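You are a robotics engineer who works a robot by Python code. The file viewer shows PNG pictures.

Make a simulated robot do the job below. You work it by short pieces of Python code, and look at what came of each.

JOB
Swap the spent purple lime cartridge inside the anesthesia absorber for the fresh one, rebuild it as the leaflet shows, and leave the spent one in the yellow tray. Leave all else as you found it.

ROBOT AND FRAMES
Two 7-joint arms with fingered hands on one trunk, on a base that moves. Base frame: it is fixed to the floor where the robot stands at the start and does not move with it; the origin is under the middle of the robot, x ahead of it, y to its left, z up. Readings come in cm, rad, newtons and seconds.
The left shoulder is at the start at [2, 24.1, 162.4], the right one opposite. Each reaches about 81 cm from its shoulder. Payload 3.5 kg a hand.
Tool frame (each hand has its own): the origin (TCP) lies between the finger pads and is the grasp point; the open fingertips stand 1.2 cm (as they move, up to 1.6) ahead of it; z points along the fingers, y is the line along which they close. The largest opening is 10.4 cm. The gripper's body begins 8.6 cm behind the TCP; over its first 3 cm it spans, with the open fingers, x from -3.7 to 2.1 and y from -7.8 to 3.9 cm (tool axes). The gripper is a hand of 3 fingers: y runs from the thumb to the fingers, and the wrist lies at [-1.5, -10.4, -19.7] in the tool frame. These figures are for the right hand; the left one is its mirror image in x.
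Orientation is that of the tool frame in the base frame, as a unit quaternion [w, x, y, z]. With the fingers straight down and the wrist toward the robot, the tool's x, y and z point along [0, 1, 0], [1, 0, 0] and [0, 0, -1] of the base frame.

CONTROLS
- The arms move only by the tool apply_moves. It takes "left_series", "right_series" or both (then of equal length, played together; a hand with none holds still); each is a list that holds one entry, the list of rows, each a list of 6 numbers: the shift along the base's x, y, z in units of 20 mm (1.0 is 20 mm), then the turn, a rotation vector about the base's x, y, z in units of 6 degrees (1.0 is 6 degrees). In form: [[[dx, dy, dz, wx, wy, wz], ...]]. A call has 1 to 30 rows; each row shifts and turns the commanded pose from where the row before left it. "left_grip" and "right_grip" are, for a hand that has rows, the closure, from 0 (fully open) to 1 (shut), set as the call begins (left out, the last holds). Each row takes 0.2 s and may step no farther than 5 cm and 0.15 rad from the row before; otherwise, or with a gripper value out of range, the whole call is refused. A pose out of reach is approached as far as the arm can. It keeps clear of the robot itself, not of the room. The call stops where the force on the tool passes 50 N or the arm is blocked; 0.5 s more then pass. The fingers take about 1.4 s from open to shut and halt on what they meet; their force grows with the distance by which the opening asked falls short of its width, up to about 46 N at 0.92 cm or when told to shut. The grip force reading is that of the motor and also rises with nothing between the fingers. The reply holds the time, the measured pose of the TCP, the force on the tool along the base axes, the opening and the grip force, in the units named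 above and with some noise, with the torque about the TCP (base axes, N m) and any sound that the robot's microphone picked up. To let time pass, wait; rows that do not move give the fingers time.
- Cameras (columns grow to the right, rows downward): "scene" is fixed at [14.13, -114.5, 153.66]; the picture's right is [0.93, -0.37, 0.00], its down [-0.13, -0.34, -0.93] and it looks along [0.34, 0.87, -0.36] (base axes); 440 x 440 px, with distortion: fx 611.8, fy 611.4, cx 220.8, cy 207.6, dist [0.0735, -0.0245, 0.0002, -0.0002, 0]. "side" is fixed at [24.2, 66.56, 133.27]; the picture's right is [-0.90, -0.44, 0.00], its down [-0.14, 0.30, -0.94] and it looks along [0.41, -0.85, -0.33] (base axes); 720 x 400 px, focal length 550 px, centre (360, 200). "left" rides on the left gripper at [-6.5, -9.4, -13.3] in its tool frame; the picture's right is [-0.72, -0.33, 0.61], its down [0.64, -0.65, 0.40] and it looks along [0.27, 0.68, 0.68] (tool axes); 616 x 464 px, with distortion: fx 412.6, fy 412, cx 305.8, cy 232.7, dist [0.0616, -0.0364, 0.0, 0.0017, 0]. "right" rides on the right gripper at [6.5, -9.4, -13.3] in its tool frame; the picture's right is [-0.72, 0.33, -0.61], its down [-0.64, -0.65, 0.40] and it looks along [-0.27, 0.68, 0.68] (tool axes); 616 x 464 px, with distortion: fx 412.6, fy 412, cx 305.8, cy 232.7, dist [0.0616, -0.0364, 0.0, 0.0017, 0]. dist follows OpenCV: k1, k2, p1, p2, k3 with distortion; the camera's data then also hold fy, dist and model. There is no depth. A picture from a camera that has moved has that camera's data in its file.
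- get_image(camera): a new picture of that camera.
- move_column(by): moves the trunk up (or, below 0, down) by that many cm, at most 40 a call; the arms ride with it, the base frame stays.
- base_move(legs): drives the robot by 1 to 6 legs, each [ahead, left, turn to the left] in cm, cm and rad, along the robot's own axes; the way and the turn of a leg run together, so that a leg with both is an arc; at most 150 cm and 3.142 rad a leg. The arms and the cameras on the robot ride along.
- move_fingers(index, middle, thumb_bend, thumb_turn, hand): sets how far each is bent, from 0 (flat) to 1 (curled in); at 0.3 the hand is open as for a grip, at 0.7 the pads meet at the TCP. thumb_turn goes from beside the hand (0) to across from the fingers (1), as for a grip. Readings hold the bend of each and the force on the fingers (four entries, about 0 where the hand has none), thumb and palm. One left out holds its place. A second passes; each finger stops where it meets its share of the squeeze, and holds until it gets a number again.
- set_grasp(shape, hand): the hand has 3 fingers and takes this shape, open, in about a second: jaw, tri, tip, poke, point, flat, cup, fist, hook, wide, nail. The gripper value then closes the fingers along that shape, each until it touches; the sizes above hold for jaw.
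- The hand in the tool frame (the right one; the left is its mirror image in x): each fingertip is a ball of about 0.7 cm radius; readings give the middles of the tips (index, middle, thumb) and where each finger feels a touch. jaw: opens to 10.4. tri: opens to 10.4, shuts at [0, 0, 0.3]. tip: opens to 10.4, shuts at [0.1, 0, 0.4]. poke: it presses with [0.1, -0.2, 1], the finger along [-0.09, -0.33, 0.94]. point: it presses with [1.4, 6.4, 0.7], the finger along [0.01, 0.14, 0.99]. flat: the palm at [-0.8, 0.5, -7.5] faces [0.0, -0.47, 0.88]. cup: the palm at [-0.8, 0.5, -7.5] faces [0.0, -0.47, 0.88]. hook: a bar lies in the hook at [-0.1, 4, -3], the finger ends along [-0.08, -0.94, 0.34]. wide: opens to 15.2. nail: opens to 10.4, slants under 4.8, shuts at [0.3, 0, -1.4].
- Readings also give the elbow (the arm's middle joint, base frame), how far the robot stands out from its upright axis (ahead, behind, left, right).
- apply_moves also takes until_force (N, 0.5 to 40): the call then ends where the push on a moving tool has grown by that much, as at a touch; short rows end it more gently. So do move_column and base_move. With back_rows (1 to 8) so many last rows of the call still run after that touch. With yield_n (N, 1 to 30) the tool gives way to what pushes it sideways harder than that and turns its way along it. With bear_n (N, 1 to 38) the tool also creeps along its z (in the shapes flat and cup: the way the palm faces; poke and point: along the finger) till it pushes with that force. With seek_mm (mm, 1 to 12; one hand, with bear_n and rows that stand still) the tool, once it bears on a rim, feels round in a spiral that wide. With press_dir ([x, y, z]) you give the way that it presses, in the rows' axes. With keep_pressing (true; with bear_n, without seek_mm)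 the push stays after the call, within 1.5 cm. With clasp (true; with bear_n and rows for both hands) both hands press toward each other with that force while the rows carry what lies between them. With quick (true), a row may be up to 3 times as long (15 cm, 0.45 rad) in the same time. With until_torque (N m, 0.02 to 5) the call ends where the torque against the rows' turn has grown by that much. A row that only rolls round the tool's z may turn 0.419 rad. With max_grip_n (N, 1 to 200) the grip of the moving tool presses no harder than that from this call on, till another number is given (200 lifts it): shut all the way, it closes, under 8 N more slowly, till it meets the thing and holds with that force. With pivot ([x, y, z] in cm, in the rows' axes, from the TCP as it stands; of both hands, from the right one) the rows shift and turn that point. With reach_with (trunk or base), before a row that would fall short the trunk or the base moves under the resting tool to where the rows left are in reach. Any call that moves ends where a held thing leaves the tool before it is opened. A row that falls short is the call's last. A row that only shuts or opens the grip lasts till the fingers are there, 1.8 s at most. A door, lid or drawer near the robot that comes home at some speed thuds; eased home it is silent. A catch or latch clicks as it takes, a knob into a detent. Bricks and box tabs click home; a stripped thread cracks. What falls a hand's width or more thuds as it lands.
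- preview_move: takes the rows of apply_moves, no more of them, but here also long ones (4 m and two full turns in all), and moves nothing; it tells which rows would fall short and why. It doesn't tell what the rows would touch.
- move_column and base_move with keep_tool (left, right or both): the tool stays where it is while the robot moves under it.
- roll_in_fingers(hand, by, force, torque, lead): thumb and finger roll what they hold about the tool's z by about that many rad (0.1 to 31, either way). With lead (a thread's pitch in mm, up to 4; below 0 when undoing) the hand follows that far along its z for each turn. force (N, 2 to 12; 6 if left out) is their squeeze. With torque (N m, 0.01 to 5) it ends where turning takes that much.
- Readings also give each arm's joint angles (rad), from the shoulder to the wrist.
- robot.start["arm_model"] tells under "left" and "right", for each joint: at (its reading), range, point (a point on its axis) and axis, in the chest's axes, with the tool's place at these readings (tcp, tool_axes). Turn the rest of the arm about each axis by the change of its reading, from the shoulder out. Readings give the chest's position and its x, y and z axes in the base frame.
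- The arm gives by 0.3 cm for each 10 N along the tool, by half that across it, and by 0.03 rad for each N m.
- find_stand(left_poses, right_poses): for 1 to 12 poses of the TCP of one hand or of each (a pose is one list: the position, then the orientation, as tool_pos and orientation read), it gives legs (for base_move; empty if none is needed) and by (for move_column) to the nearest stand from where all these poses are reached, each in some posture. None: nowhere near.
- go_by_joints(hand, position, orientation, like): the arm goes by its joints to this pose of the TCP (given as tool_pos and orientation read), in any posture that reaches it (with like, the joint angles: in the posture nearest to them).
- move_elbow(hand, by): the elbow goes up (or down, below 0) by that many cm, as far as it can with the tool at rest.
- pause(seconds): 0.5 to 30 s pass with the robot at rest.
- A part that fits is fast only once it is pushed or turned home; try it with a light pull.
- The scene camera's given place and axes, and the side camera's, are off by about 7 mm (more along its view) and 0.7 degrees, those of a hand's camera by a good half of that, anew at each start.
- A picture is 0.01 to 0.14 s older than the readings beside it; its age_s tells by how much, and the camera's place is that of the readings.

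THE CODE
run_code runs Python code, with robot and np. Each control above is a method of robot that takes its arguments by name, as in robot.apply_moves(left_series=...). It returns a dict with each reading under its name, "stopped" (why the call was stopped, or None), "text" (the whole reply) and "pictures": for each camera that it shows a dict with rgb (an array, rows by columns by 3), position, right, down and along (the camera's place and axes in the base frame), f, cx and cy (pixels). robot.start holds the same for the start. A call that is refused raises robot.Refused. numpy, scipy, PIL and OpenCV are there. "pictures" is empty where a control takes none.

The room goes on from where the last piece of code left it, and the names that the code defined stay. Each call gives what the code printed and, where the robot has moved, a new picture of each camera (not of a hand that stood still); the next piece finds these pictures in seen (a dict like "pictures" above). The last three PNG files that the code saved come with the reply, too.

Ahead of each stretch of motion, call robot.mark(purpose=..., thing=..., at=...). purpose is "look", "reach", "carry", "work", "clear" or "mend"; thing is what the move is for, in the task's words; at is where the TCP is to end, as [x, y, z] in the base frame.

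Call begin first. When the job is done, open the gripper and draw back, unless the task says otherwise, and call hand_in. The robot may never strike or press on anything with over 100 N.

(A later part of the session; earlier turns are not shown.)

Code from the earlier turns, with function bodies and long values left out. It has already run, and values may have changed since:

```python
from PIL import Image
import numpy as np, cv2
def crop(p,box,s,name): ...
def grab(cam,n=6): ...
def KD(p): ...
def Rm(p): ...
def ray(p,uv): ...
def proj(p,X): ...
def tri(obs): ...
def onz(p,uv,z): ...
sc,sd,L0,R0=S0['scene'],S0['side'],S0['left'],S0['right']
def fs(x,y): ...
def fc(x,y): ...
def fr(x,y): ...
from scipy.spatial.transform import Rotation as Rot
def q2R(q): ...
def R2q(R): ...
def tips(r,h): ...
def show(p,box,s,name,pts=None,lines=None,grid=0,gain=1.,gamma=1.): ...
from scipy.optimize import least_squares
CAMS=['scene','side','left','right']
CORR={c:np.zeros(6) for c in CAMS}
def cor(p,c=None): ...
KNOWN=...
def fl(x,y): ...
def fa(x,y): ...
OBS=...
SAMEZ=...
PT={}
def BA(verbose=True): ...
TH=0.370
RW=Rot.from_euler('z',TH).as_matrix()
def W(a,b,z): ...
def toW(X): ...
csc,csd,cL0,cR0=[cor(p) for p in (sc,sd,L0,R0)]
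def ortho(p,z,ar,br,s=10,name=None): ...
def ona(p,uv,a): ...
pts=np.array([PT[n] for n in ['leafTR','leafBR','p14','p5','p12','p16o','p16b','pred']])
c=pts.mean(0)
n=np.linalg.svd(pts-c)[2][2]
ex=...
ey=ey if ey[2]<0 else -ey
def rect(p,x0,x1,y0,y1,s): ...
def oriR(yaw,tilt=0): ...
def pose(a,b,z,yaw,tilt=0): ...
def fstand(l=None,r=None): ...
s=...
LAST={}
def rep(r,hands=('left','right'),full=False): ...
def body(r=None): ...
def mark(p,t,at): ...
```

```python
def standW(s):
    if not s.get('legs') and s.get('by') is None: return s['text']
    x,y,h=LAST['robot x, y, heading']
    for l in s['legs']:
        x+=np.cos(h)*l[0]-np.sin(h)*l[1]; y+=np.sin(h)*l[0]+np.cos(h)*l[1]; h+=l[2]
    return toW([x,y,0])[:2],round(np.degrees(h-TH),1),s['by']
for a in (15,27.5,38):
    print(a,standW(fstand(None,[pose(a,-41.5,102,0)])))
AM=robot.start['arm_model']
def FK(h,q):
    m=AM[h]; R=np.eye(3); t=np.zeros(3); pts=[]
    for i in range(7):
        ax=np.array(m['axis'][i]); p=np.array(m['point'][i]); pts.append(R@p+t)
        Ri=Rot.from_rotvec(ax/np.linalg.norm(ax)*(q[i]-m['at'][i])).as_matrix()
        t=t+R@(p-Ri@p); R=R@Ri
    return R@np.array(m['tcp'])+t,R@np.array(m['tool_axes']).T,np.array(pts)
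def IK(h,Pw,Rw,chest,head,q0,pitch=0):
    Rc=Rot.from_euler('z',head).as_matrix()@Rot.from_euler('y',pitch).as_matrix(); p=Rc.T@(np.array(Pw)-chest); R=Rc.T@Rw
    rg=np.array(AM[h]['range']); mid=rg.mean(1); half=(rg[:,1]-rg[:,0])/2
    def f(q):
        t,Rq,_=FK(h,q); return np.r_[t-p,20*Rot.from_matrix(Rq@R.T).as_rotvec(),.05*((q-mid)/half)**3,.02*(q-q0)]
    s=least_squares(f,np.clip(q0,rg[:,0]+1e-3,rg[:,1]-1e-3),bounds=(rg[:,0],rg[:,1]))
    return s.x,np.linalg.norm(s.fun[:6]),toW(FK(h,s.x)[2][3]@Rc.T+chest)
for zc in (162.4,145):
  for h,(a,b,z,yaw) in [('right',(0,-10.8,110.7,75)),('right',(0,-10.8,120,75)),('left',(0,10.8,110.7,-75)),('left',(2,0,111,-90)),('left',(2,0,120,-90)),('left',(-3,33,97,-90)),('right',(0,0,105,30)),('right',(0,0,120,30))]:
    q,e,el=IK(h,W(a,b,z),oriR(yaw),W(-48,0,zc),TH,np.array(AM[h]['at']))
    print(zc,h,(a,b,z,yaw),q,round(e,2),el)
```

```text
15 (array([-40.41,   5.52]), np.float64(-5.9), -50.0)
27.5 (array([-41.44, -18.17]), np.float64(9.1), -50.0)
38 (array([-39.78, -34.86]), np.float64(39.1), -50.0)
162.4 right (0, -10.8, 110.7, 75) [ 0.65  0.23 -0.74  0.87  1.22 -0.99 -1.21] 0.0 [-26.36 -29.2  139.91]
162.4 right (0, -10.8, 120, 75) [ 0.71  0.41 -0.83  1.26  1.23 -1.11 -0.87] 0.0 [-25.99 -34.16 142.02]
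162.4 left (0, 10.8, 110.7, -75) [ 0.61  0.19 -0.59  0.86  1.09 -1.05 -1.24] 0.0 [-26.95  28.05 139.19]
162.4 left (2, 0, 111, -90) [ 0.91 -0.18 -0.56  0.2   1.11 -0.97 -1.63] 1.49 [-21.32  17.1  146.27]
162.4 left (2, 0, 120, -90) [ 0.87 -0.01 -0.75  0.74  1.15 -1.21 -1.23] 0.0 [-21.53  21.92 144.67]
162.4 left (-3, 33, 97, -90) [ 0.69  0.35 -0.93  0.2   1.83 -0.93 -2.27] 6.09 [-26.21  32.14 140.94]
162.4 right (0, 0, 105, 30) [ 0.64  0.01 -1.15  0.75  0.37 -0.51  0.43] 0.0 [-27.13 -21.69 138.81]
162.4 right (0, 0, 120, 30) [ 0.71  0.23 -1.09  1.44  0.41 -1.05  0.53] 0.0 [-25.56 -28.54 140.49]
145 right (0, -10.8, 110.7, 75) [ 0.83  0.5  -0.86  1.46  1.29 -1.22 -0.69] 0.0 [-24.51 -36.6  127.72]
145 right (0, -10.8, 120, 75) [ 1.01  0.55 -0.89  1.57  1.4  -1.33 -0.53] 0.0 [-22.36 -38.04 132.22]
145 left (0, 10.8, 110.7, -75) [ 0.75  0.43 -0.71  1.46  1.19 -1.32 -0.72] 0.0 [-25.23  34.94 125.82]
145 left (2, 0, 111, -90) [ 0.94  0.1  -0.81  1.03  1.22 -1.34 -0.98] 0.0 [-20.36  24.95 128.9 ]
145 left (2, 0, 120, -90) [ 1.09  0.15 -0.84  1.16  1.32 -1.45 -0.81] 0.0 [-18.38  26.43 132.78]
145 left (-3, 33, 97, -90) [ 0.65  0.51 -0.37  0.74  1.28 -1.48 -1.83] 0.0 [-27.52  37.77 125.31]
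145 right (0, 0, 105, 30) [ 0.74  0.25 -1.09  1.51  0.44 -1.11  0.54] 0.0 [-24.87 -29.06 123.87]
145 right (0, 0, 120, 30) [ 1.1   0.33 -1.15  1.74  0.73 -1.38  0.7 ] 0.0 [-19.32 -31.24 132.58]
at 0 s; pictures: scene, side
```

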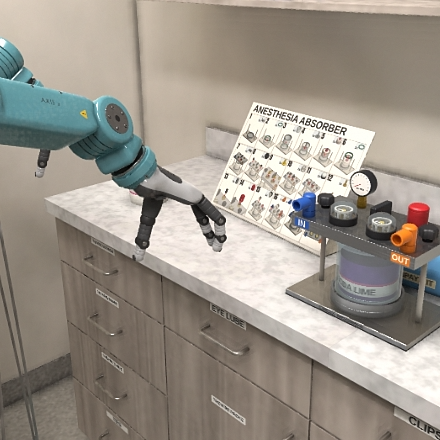

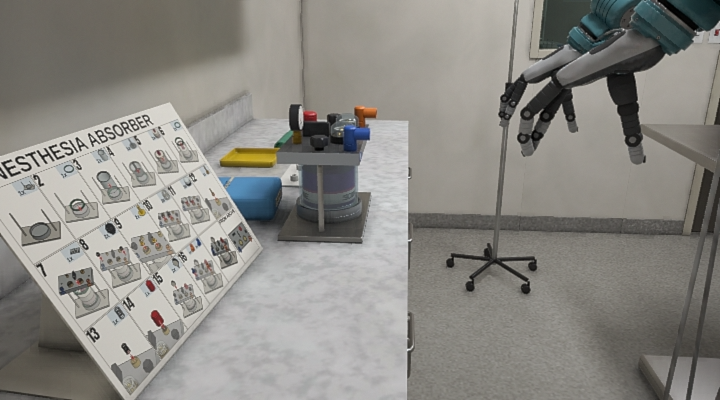

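```python
def leg_to(a,b,hd):
    c=np.array(LAST['chest position'][:2]) if False else np.array(LAST['robot x, y, heading'][:2])
    ax=LAST['chest axes']; h=np.arctan2(-ax[1][0],ax[1][1])
    d=W(a,b,0)[:2]-c; th=TH+np.radians(hd)-h
    d=np.array([[np.cos(h),np.sin(h)],[-np.sin(h),np.cos(h)]])@d
    if abs(th)>1e-4:
        V=np.array([[np.sin(th),-(1-np.cos(th))],[1-np.cos(th),np.sin(th)]])/th; d=np.linalg.solve(V,d)
    return [float(d[0]),float(d[1]),float(th)]
lg=leg_to(-47,0,0); print(lg)
mark('reach','the two black nuts on the absorber head',W(-9,-34,114))
r=rep(robot.base_move(legs=[lg])); body()
```

```text
[24.860600144023834, -50.53815060971884, 0.37]
t 3.8 stopped: None
  left W [-18.99  -1.36 117.79] yaw -0.3 z [-0. -0. -1.] F [ 0.44  0.58 -0.6 ] M [ 0.02 -0.03 -0.02] gap 10.33 grip 0.1 ff [0.0, 0.0, 0.0, 0.1, 0.0, 0.1] q [0.122, 0.14, -1.131, 1.93, -0.414, -1.571, 1.093] elb [-40.02  25.38 132.55]
  right W [ -9.25 -34.45 114.11] yaw -0.2 z [ 0. -0. -1.] F [ 0.33  0.3  -0.5 ] M [-0.05  0.01 -0.04] gap 10.34 grip 0.1 ff [0.0, 0.0, 0.0, 0.1, 0.0, 0.1] q [0.058, 0.99, -0.663, 1.815, 0.305, -0.752, 0.885] elb [-42.14 -48.53 144.2 ]
chest [-47.32  -0.07 162.5 ] [[0.9339, 0.3576, 0.0004], [-0.3576, 0.9339, -0.0013], [-0.0008, 0.001, 1.0]] out [45.8, 24.0, 32.6, 55.8] travel [-71.8, 3.6] base [-46.96  -0.2    0.  ] -0.2864788975654119
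at 4 s; pictures: scene, right, left, side
```

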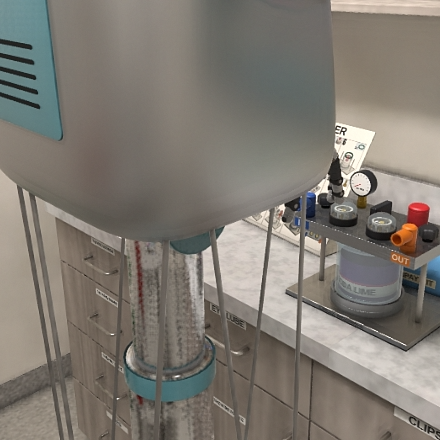

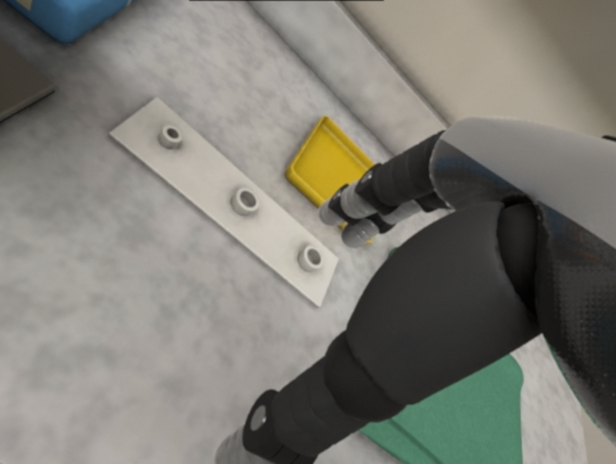

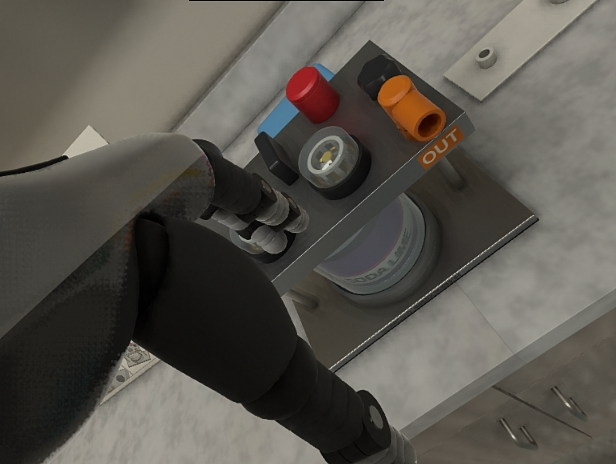

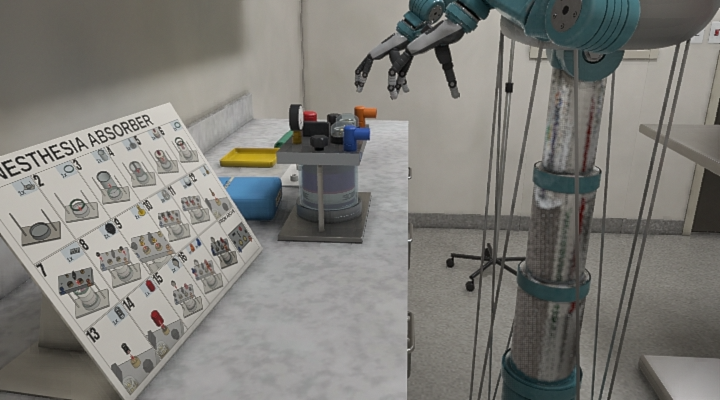

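```python
def G(cam,n=6):
    p=grab(cam,n); p['cam']=cam; return p
L1,R1,sd1,sc1=G('left'),G('right'),G('side'),G('scene')
P3=np.array([PT[n] for n in PT])
show(cor(L1),(220,20,560,340),3.6,'a.png',P3,grid=20,gamma=.7)
show(cor(R1),(0,0,420,320),3,'b.png',P3,grid=20)
T1=np.vstack([tips(LAST,'left'),tips(LAST,'right')])
show(cor(sd1),(280,0,480,130),6,'c.png',T1,grid=10)
```

```text
at 4 s; pictures: a.png, b.png, c.png
```

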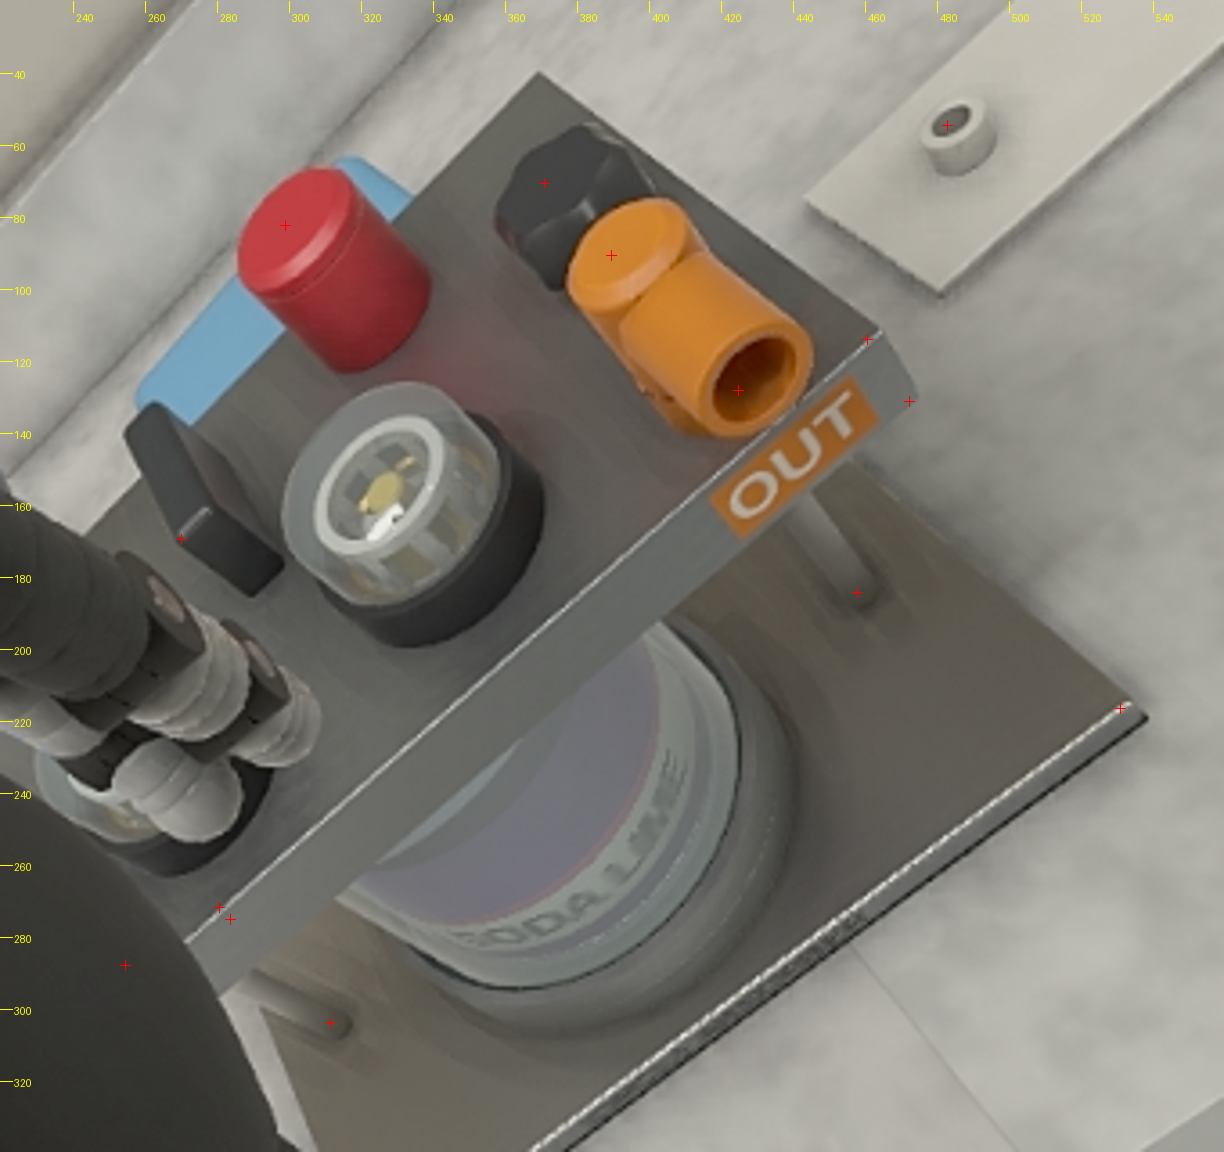

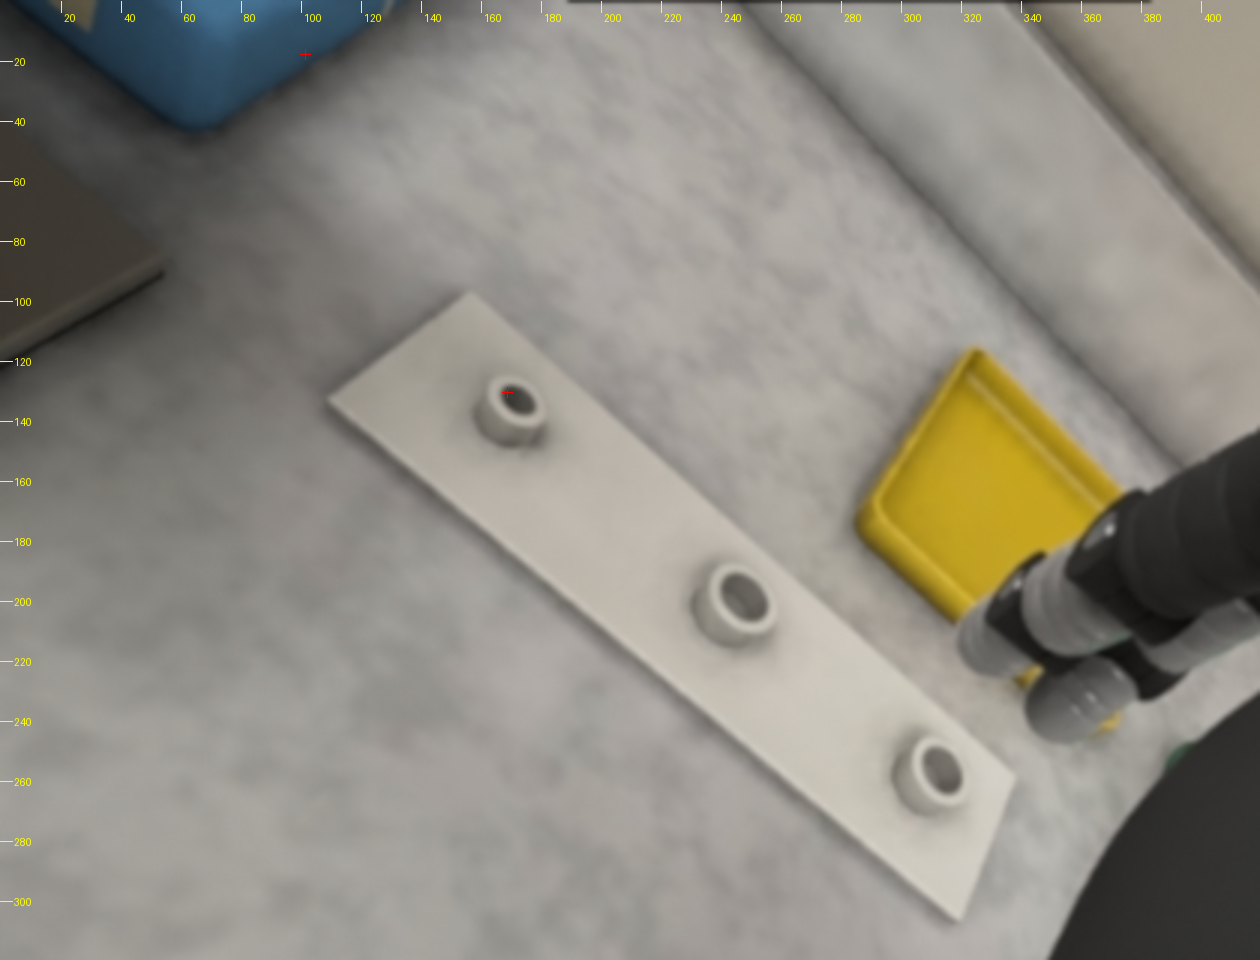

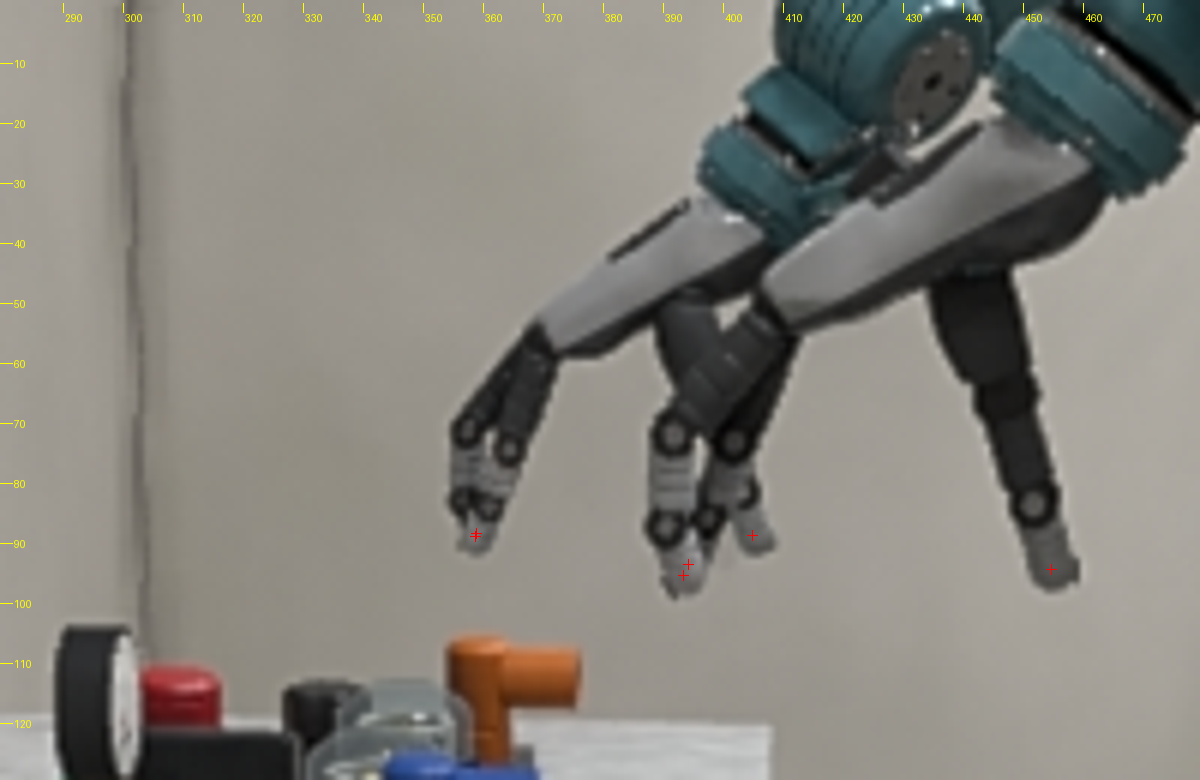

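```python
ps=[robot.get_image(camera='left')['pictures']['left'] for i in range(3)]
print([p['position'] for p in ps],[np.round(p['along'],4).tolist() for p in ps])
def F(box,s): return lambda x,y:(box[0]+x/s-.5,box[1]+y/s-.5)
f1=F((220,20),3.6); g1=F((0,0),3); s1=F((280,0),6)
L1['sig']=1.2;R1['sig']=1.2
OBS['nutR'].append((L1,f1(557,175))); OBS['red'].append((L1,f1(291,222))); OBS['orange'].append((L1,f1(624,247)))
OBS['ospout'].append((L1,f1(755,379))); OBS['hFR'].append((L1,f1(882,331))); OBS['hFRb'].append((L1,f1(919,395)))
OBS['bFRt'].append((L1,f1(1131,702))); OBS['rodR'].append((L1,f1(857,588))); OBS['rodL'].append((L1,f1(333,1022)))
OBS['stud']+= [(L1,f1(951,121)),(R1,g1(517,399))]
OBS['rackFL']=[(L1,f1(941,291)),(R1,g1(327,399)),(R0,fr(875,512))]
OBS['rackBL']=[(L1,f1(805,199)),(R1,g1(470,290))]
OBS['trayBL']=[(R1,g1(975,347)),(sd,fs(119,457))]
OBS['handleF']=[(sc,fc(772,532)),(sd,fs(778,226)),(L1,f1(193,521))]
OBS['handleB']=[(sc,fc(853,500)),(L1,f1(141,417))]
SAMEZ+=[('handleF','handleB'),('rackFL','rackBL')]
KNOWN+=[(sd1,T1[2],s1(1051,567),1),(sd1,T1[1],s1(684,573),1),(sd1,T1[5],s1(752,537),1),(sd1,T1[3],s1(476,537),1.2)]
BA(False)
for c in CAMS: print(c,CORR[c][:3],np.degrees(CORR[c][3:]))
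for n in ['nutL','nutR','red','orange','blue','gauge','hFL','hFR','hFRb','handleF','handleB','rodL','rodR','bFLb','bFRt','stud','rackFL','trayBL']: print(n,toW(PT[n]),[np.round(proj(cor(p),PT[n])[0]-uv,1).tolist() for p,uv in OBS[n]])
cL1=cor(L1);cR1=cor(R1)
print('hBR',toW(onz(cL1,f1(538,72),109.1)))
print('tray',[toW(onz(cR1,g1(*uv),94.1)) for uv in [(975,347),(862,505),(1120,490),(1117,725)]])
ortho(cL1,111.65,(-10,9),(-16,8),45,'a.png'); 
show(cor(sd1),(270,95,385,175),10,'b.png',grid=10,gamma=.6)
show(cor(sc1),(285,160,440,270),8,'c.png',grid=10,gamma=.6)
```

```text
[array([ 53.77, -45.23, 131.05]), array([ 53.77, -45.23, 131.05]), array([ 53.77, -45.23, 131.05])] [[0.5433, 0.494, -0.6788], [0.5433, 0.494, -0.6788], [0.5433, 0.494, -0.6788]]
scene [-0.26  0.05  0.83] [ 0.52  0.31 -0.62]
side [-0.09 -0.3  -0.23] [ 0.12 -0.05  0.05]
left [-0.39  0.18 -0.35] [-0.05  0.04  0.01]
right [-0.46  0.27  0.3 ] [0.46 0.01 0.11]
nutL [  0.1   10.66 111.56] [[-0.1, -0.2], [-0.5, 0.1]]
nutR [  0.06 -11.04 111.57] [[0.5, 0.5], [0.1, -0.0], [-0.7, 0.1]]
red [  4.59  -6.23 112.8 ] [[-0.3, -0.0], [-0.1, 0.1], [0.1, -0.3]]
orange [ -5.51 -10.59 113.27] [[-0.1, 0.3], [0.0, 0.4], [0.4, -0.0], [-0.4, -0.1]]
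blue [ -5.53  10.25 113.3 ] [[0.1, -0.0], [0.1, 0.3]]
gauge [  4.15   5.84 113.99] [[-0.0, 0.1], [-0.0, -0.1]]
hFL [ -7.38  12.5  109.04] [[0.1, 0.0], [0.1, 0.4]]
hFR [ -7.33 -13.11 109.  ] [[0.3, -0.9], [0.2, 0.0], [0.3, 1.2], [-0.6, 0.1]]
hFRb [ -7.36 -13.15 106.92] [[-0.3, 0.5], [-0.1, -0.8], [0.2, -0.2]]
handleF [ -0.38  -0.13 112.01] [[1.0, 0.1], [-0.1, -0.5], [-0.1, 1.3]]
handleB [  4.74  -0.23 112.  ] [[-0.4, 0.3], [-0.1, -0.6]]
rodL [ 0.13 10.68 93.28] [[0.2, -0.8], [-0.7, -0.2], [-0.1, 0.6], [1.3, 1.4], [0.3, -0.2]]
rodR [  0.09 -11.05  93.3 ] [[-0.1, -0.4], [-0.3, -0.3], [1.5, 0.2]]
bFLb [-7.93 13.29 92.02] [[-0.3, -0.2], [-0.2, -0.5], [-0.2, 0.1], [-0.1, 0.6]]
bFRt [ -7.87 -13.52  93.03] [[0.2, 0.0], [0.2, -0.4], [0.3, -0.0], [-0.4, 0.4]]
stud [ 12.1  -23.21  93.76] [[-0.2, 0.3], [0.1, -0.2], [0.7, -0.1], [-0.3, -0.3]]
rackFL [  8.12 -19.33  92.25] [[0.5, -0.4], [-0.2, 0.3], [-0.5, -0.4]]
trayBL [ 35.34 -35.7   93.47] [[-0.1, 0.1], [-0.0, -0.1]]
hBR [  7.38 -13.05 109.1 ]
tray [array([ 34.34, -35.56,  94.1 ]), array([ 19.93, -35.06,  94.1 ]), array([ 34.62, -45.91,  94.1 ]), array([ 20.78, -50.15,  94.1 ])]
at 4 s; pictures: a.png, b.png, c.png
```

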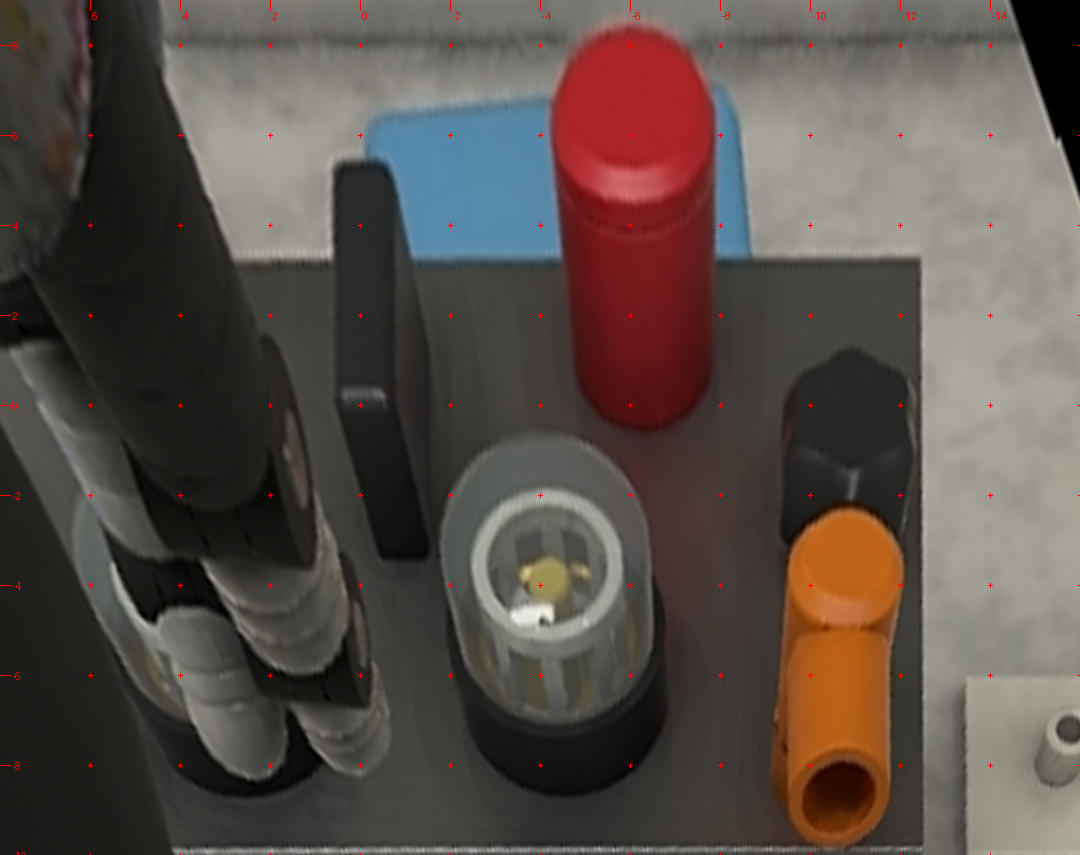

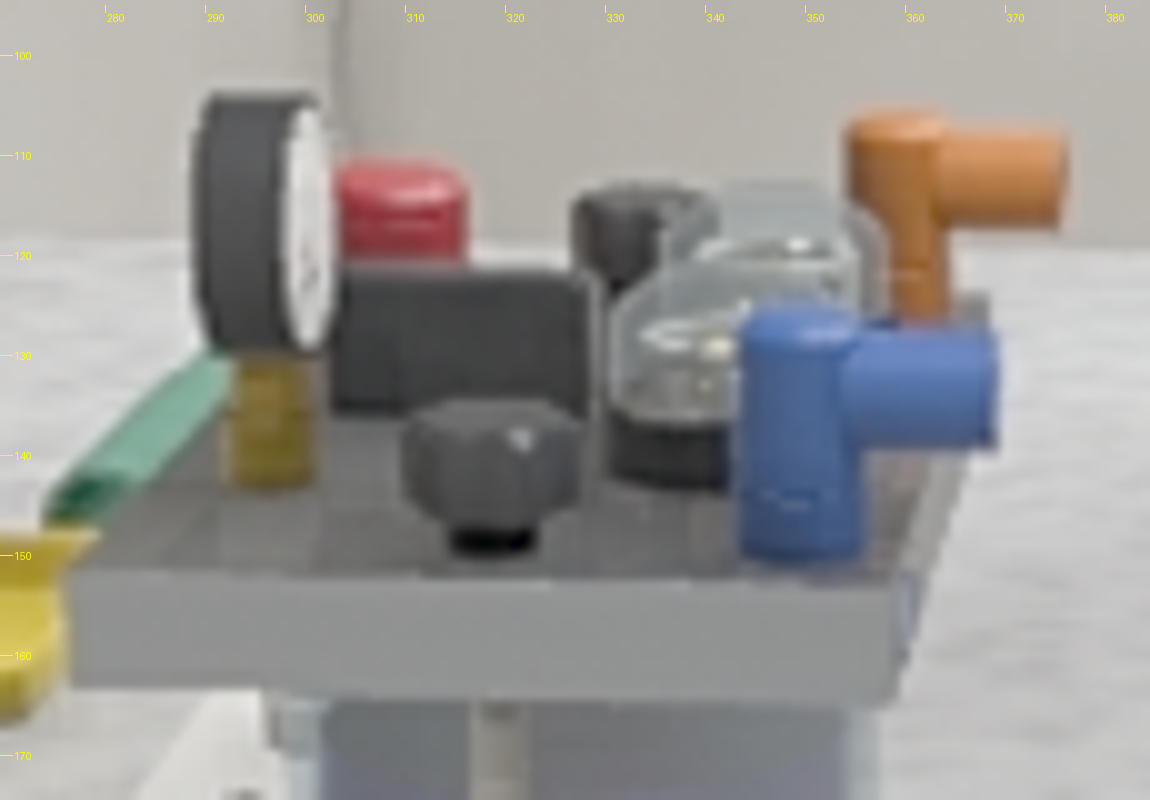

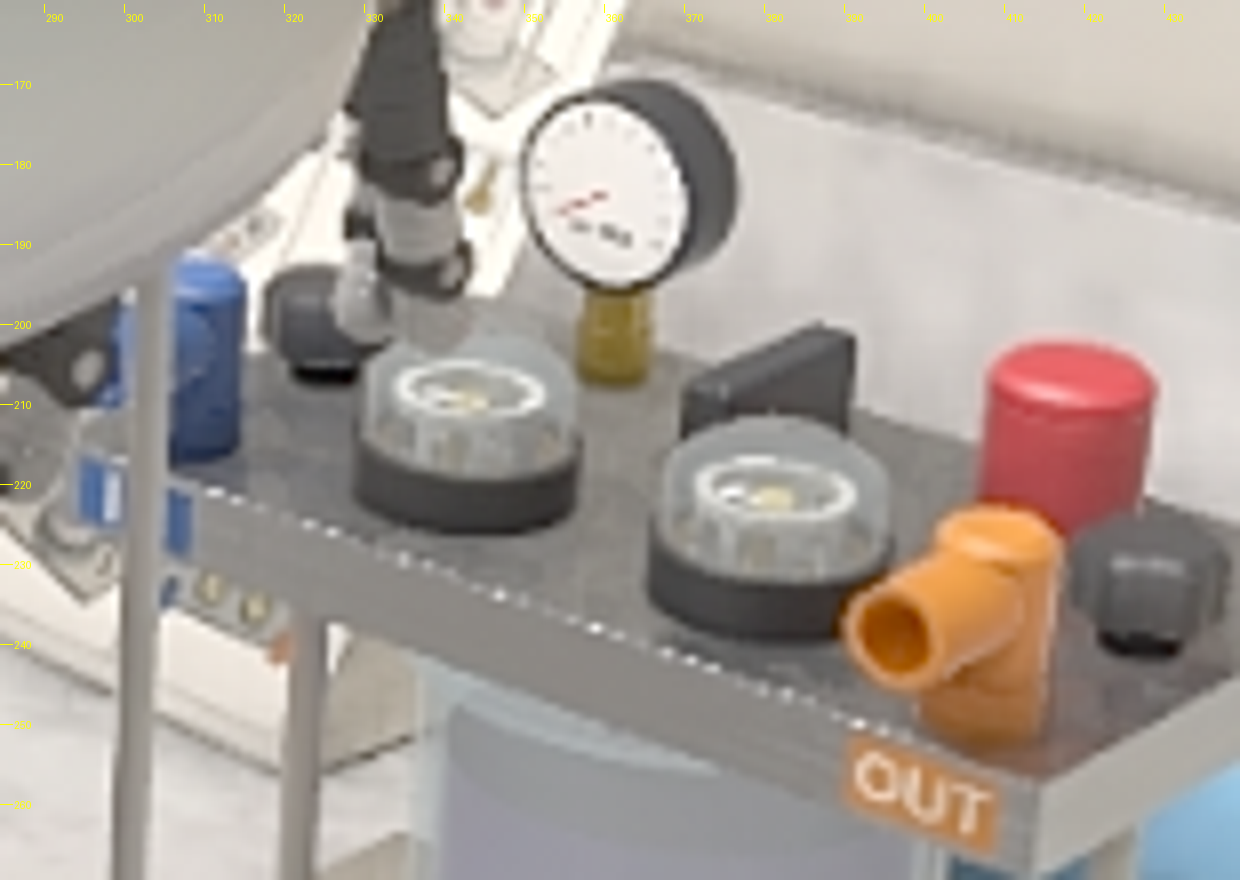

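```python
from scipy.interpolate import PchipInterpolator
from scipy.spatial.transform import Slerp
def cur(h):
    return toW(LAST[h+'_tool_pos']),q2R(LAST[h+'_orientation'])
def yawof(h):
    y=q2R(LAST[h+'_orientation'])[:,1]@RW; return np.degrees(np.arctan2(y[1],y[0]))
def dense(h,wps):
    p0,R0_=cur(h); Ps=[p0]; Rs=[R0_]
    for w in wps:
        Ps.append(np.array(w[:3],float))
        Rs.append(Rs[-1] if len(w)<4 or w[3] is None else (w[3] if isinstance(w[3],np.ndarray) else oriR(*w[3:])))
    Ps=np.array(Ps); RR=Rot.from_matrix(np.array(Rs))
    d=[max(np.linalg.norm(Ps[i+1]-Ps[i]),(RR[i+1]*RR[i].inv()).magnitude()*30,1e-3) for i in range(len(Ps)-1)]
    s=np.r_[0,np.cumsum(d)]
    return PchipInterpolator(s/s[-1],Ps),Slerp(s/s[-1],RR),s[-1]
def mkrows(h,wps,n):
    fp,fr_,L=dense(h,wps); t=np.linspace(0,1,n+1)
    if n>=5:
        v=np.minimum(1,np.minimum(np.arange(n)+.7,n-np.arange(n)-.4)/min(2.5,n/3)); u=np.r_[0,np.cumsum(v)]/v.sum()
    else: u=t
    u=np.clip(u,0,1); Pp=fp(u); Rr=fr_(u)
    return [[float(x) for x in list(RW@(Pp[i+1]-Pp[i])/2)+list((Rr[i+1]*Rr[i].inv()).as_rotvec()/np.radians(6))] for i in range(n)]
def plan(left=None,right=None,v=3.5,n=None,tail=0):
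    hs={h:w for h,w in (('left',left),('right',right)) if w}
    if n is None: n=max(int(np.ceil(dense(h,w)[2]/v))+2 for h,w in hs.items())
    while True:
        rows={h:mkrows(h,w,n) for h,w in hs.items()}
        if all(np.linalg.norm(r[:3])<2.45 and np.linalg.norm(r[3:])<1.4 for R_ in rows.values() for r in R_): break
        n+=1
    return {h+'_series':[R_+[[0.]*6]*tail] for h,R_ in rows.items()}
def go(left=None,right=None,v=3.5,n=None,tail=0,pre=False,**kw):
    a=plan(left,right,v,n,tail)
    if pre: print(robot.preview_move(**a)['text']); return
    r=robot.apply_moves(**a,**kw); return rep(r,[k[:-7] for k in a])
NL=toW(PT['nutL']); NR=toW(PT['nutR'])
lw=[(-8,7,119.5,-45),(NL[0],NL[1],119,-85)]; rw=[(-4,-20,119,50),(NR[0],NR[1],119,85)]
go(lw,rw,pre=True)
```

```text
every row is in reach
left fingertips at the last pose, as now bent (base frame): [[75.8, -23.2, 118.7], [77.4, -22.5, 118.6], [71.2, -12.4, 118.8]]
right fingertips at the last pose, as now bent (base frame): [[79.4, -32.5, 118.5], [81.0, -31.9, 118.4], [83.2, -43.6, 118.6]]
at 4 s; pictures: scene, side
```

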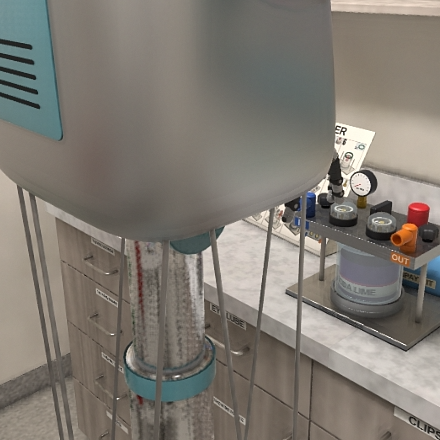

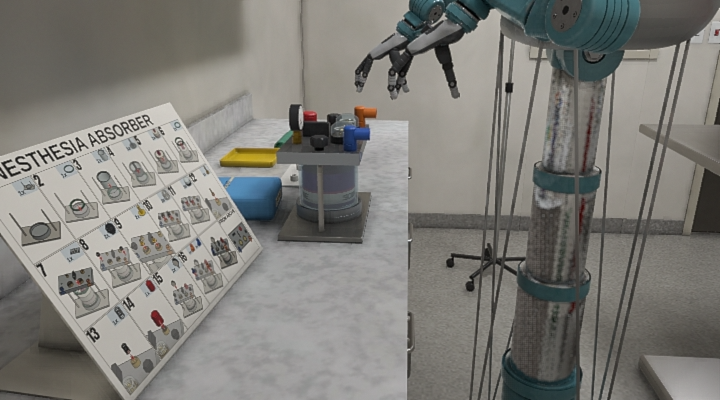

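```python
mark('reach','the two black nuts on the absorber head',W(NR[0],NR[1],119))
rep(robot.set_grasp(shape='tip',hand='right'),['right']); rep(robot.set_grasp(shape='tip',hand='left'),['left'])
r=go(lw,rw,left_grip=.55,right_grip=.55)
print(r['left_fingertips'],r['right_fingertips'],r['left_bend']); body()
```

```text
t 4.7 stopped: None
  right W [ -9.07 -34.66 113.87] yaw -0.2 z [ 0. -0. -1.] F [ 0.35  0.62 -0.5 ] M [0.03 0.02 0.01] gap 10.34 grip 0.0 ff [0.0, 0.0, 0.1, 0.0, 0.0, 0.0] q [0.058, 0.99, -0.663, 1.815, 0.305, -0.752, 0.887] elb [-42.   -48.55 144.42]
t 5.6 stopped: None
  left W [-18.92  -1.57 117.84] yaw -0.3 z [-0. -0. -1.] F [0.39 0.17 0.4 ] M [0.02 0.05 0.  ] gap 9.8 grip 0.0 ff [0.0, 0.0, 0.1, 0.1, 0.0, 0.0] q [0.122, 0.14, -1.131, 1.93, -0.414, -1.571, 1.093] elb [-40.18  25.05 132.56]
t 9.3 stopped: None
  left W [  0.12  10.65 118.94] yaw -85.2 z [ 0. -0. -1.] F [ 0.   0.  -0.7] M [ 0.    0.01 -0.02] gap 4.5 grip 0.0 ff [0.0, 0.1, 0.0, 0.1, 0.0, 0.0] q [0.855, 0.459, -1.107, 1.154, 1.532, -1.035, -1.093] elb [-23.01  34.53 144.92]
  right W [ -0.01 -10.81 119.2 ] yaw 85.2 z [-0. -0. -1.] F [ 0.09 -0.04  0.3 ] M [-0.02 -0.07 -0.01] gap 4.67 grip 0.0 ff [0.1, 0.0, 0.0, 0.0, 0.0, 0.0] q [0.862, 0.443, -1.117, 1.155, 1.522, -1.038, -1.075] elb [-22.87 -35.13 145.01]
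  KEYS {"left joints allow a turn about the tool's z of": [0.698, -3.316], "right joints allow a turn about the tool's z of": [3.316, -0.698]}
[[0.0, 2.99, 0.4], [0.96, -0.43, -4.66], [0.04, -3.09, 0.27]] [[0.03, 2.93, 0.36], [-0.87, -0.39, -4.73], [0.06, -3.08, 0.31]] [0.52, 0.93, 0.53, 1.0]
chest [-47.19  -0.32 162.41] [[0.9338, 0.3577, -0.0003], [-0.3577, 0.9338, 0.0], [0.0003, 0.0001, 1.0]] out [52.9, 24.0, 42.8, 42.3] travel [-71.8, 3.6] base [-46.94  -0.25   0.  ] -0.2864788975654119
at 9 s; pictures: scene, right, left, side
```

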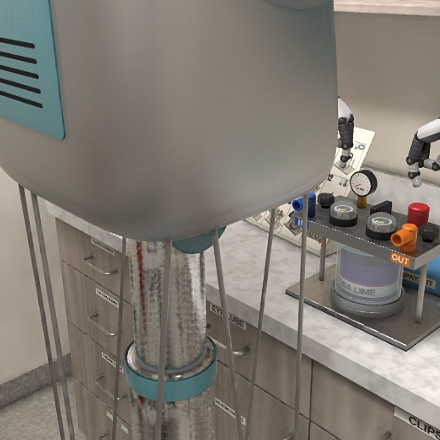

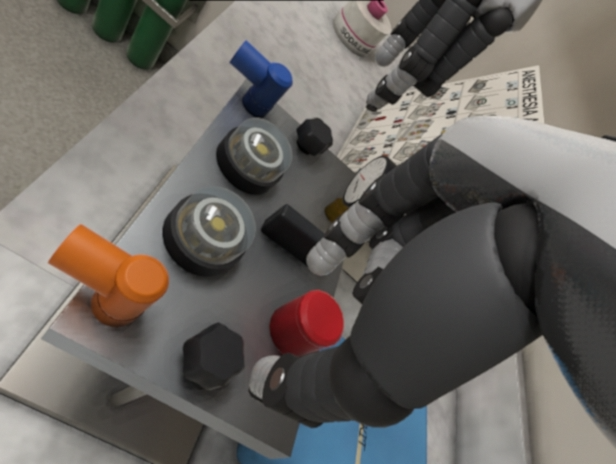

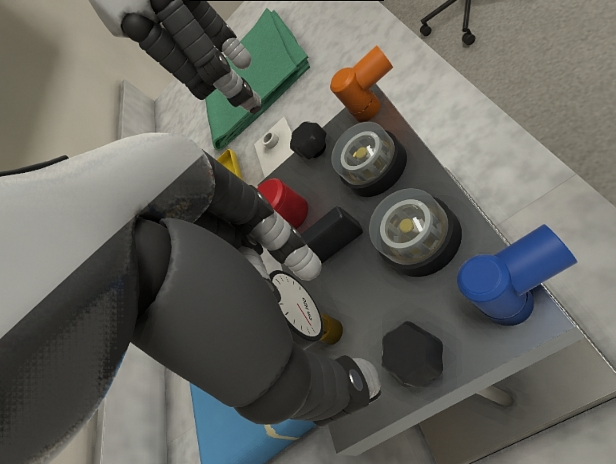

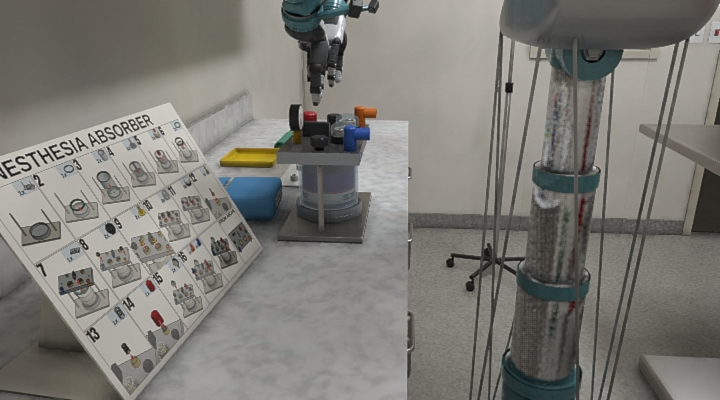

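```python
L2,R2=G('left'),G('right')
def circ(c,r,n=40): 
    t=np.linspace(0,2*np.pi,n); return np.array([W(c[0]+r*np.cos(x),c[1]+r*np.sin(x),c[2]) for x in t])
P3=np.vstack([np.array([PT[n] for n in PT]),tips(LAST,'left'),tips(LAST,'right')])
show(cor(L2),(220,30,616,464),3,'a.png',P3,[circ(NL,1.3),circ(NR,1.3)],grid=20,gamma=.6)
show(cor(R2),(0,0,420,464),3,'b.png',P3,[circ(NL,1.3),circ(NR,1.3)],grid=20,gamma=.6)
```

```text
at 9 s; pictures: a.png, b.png
```

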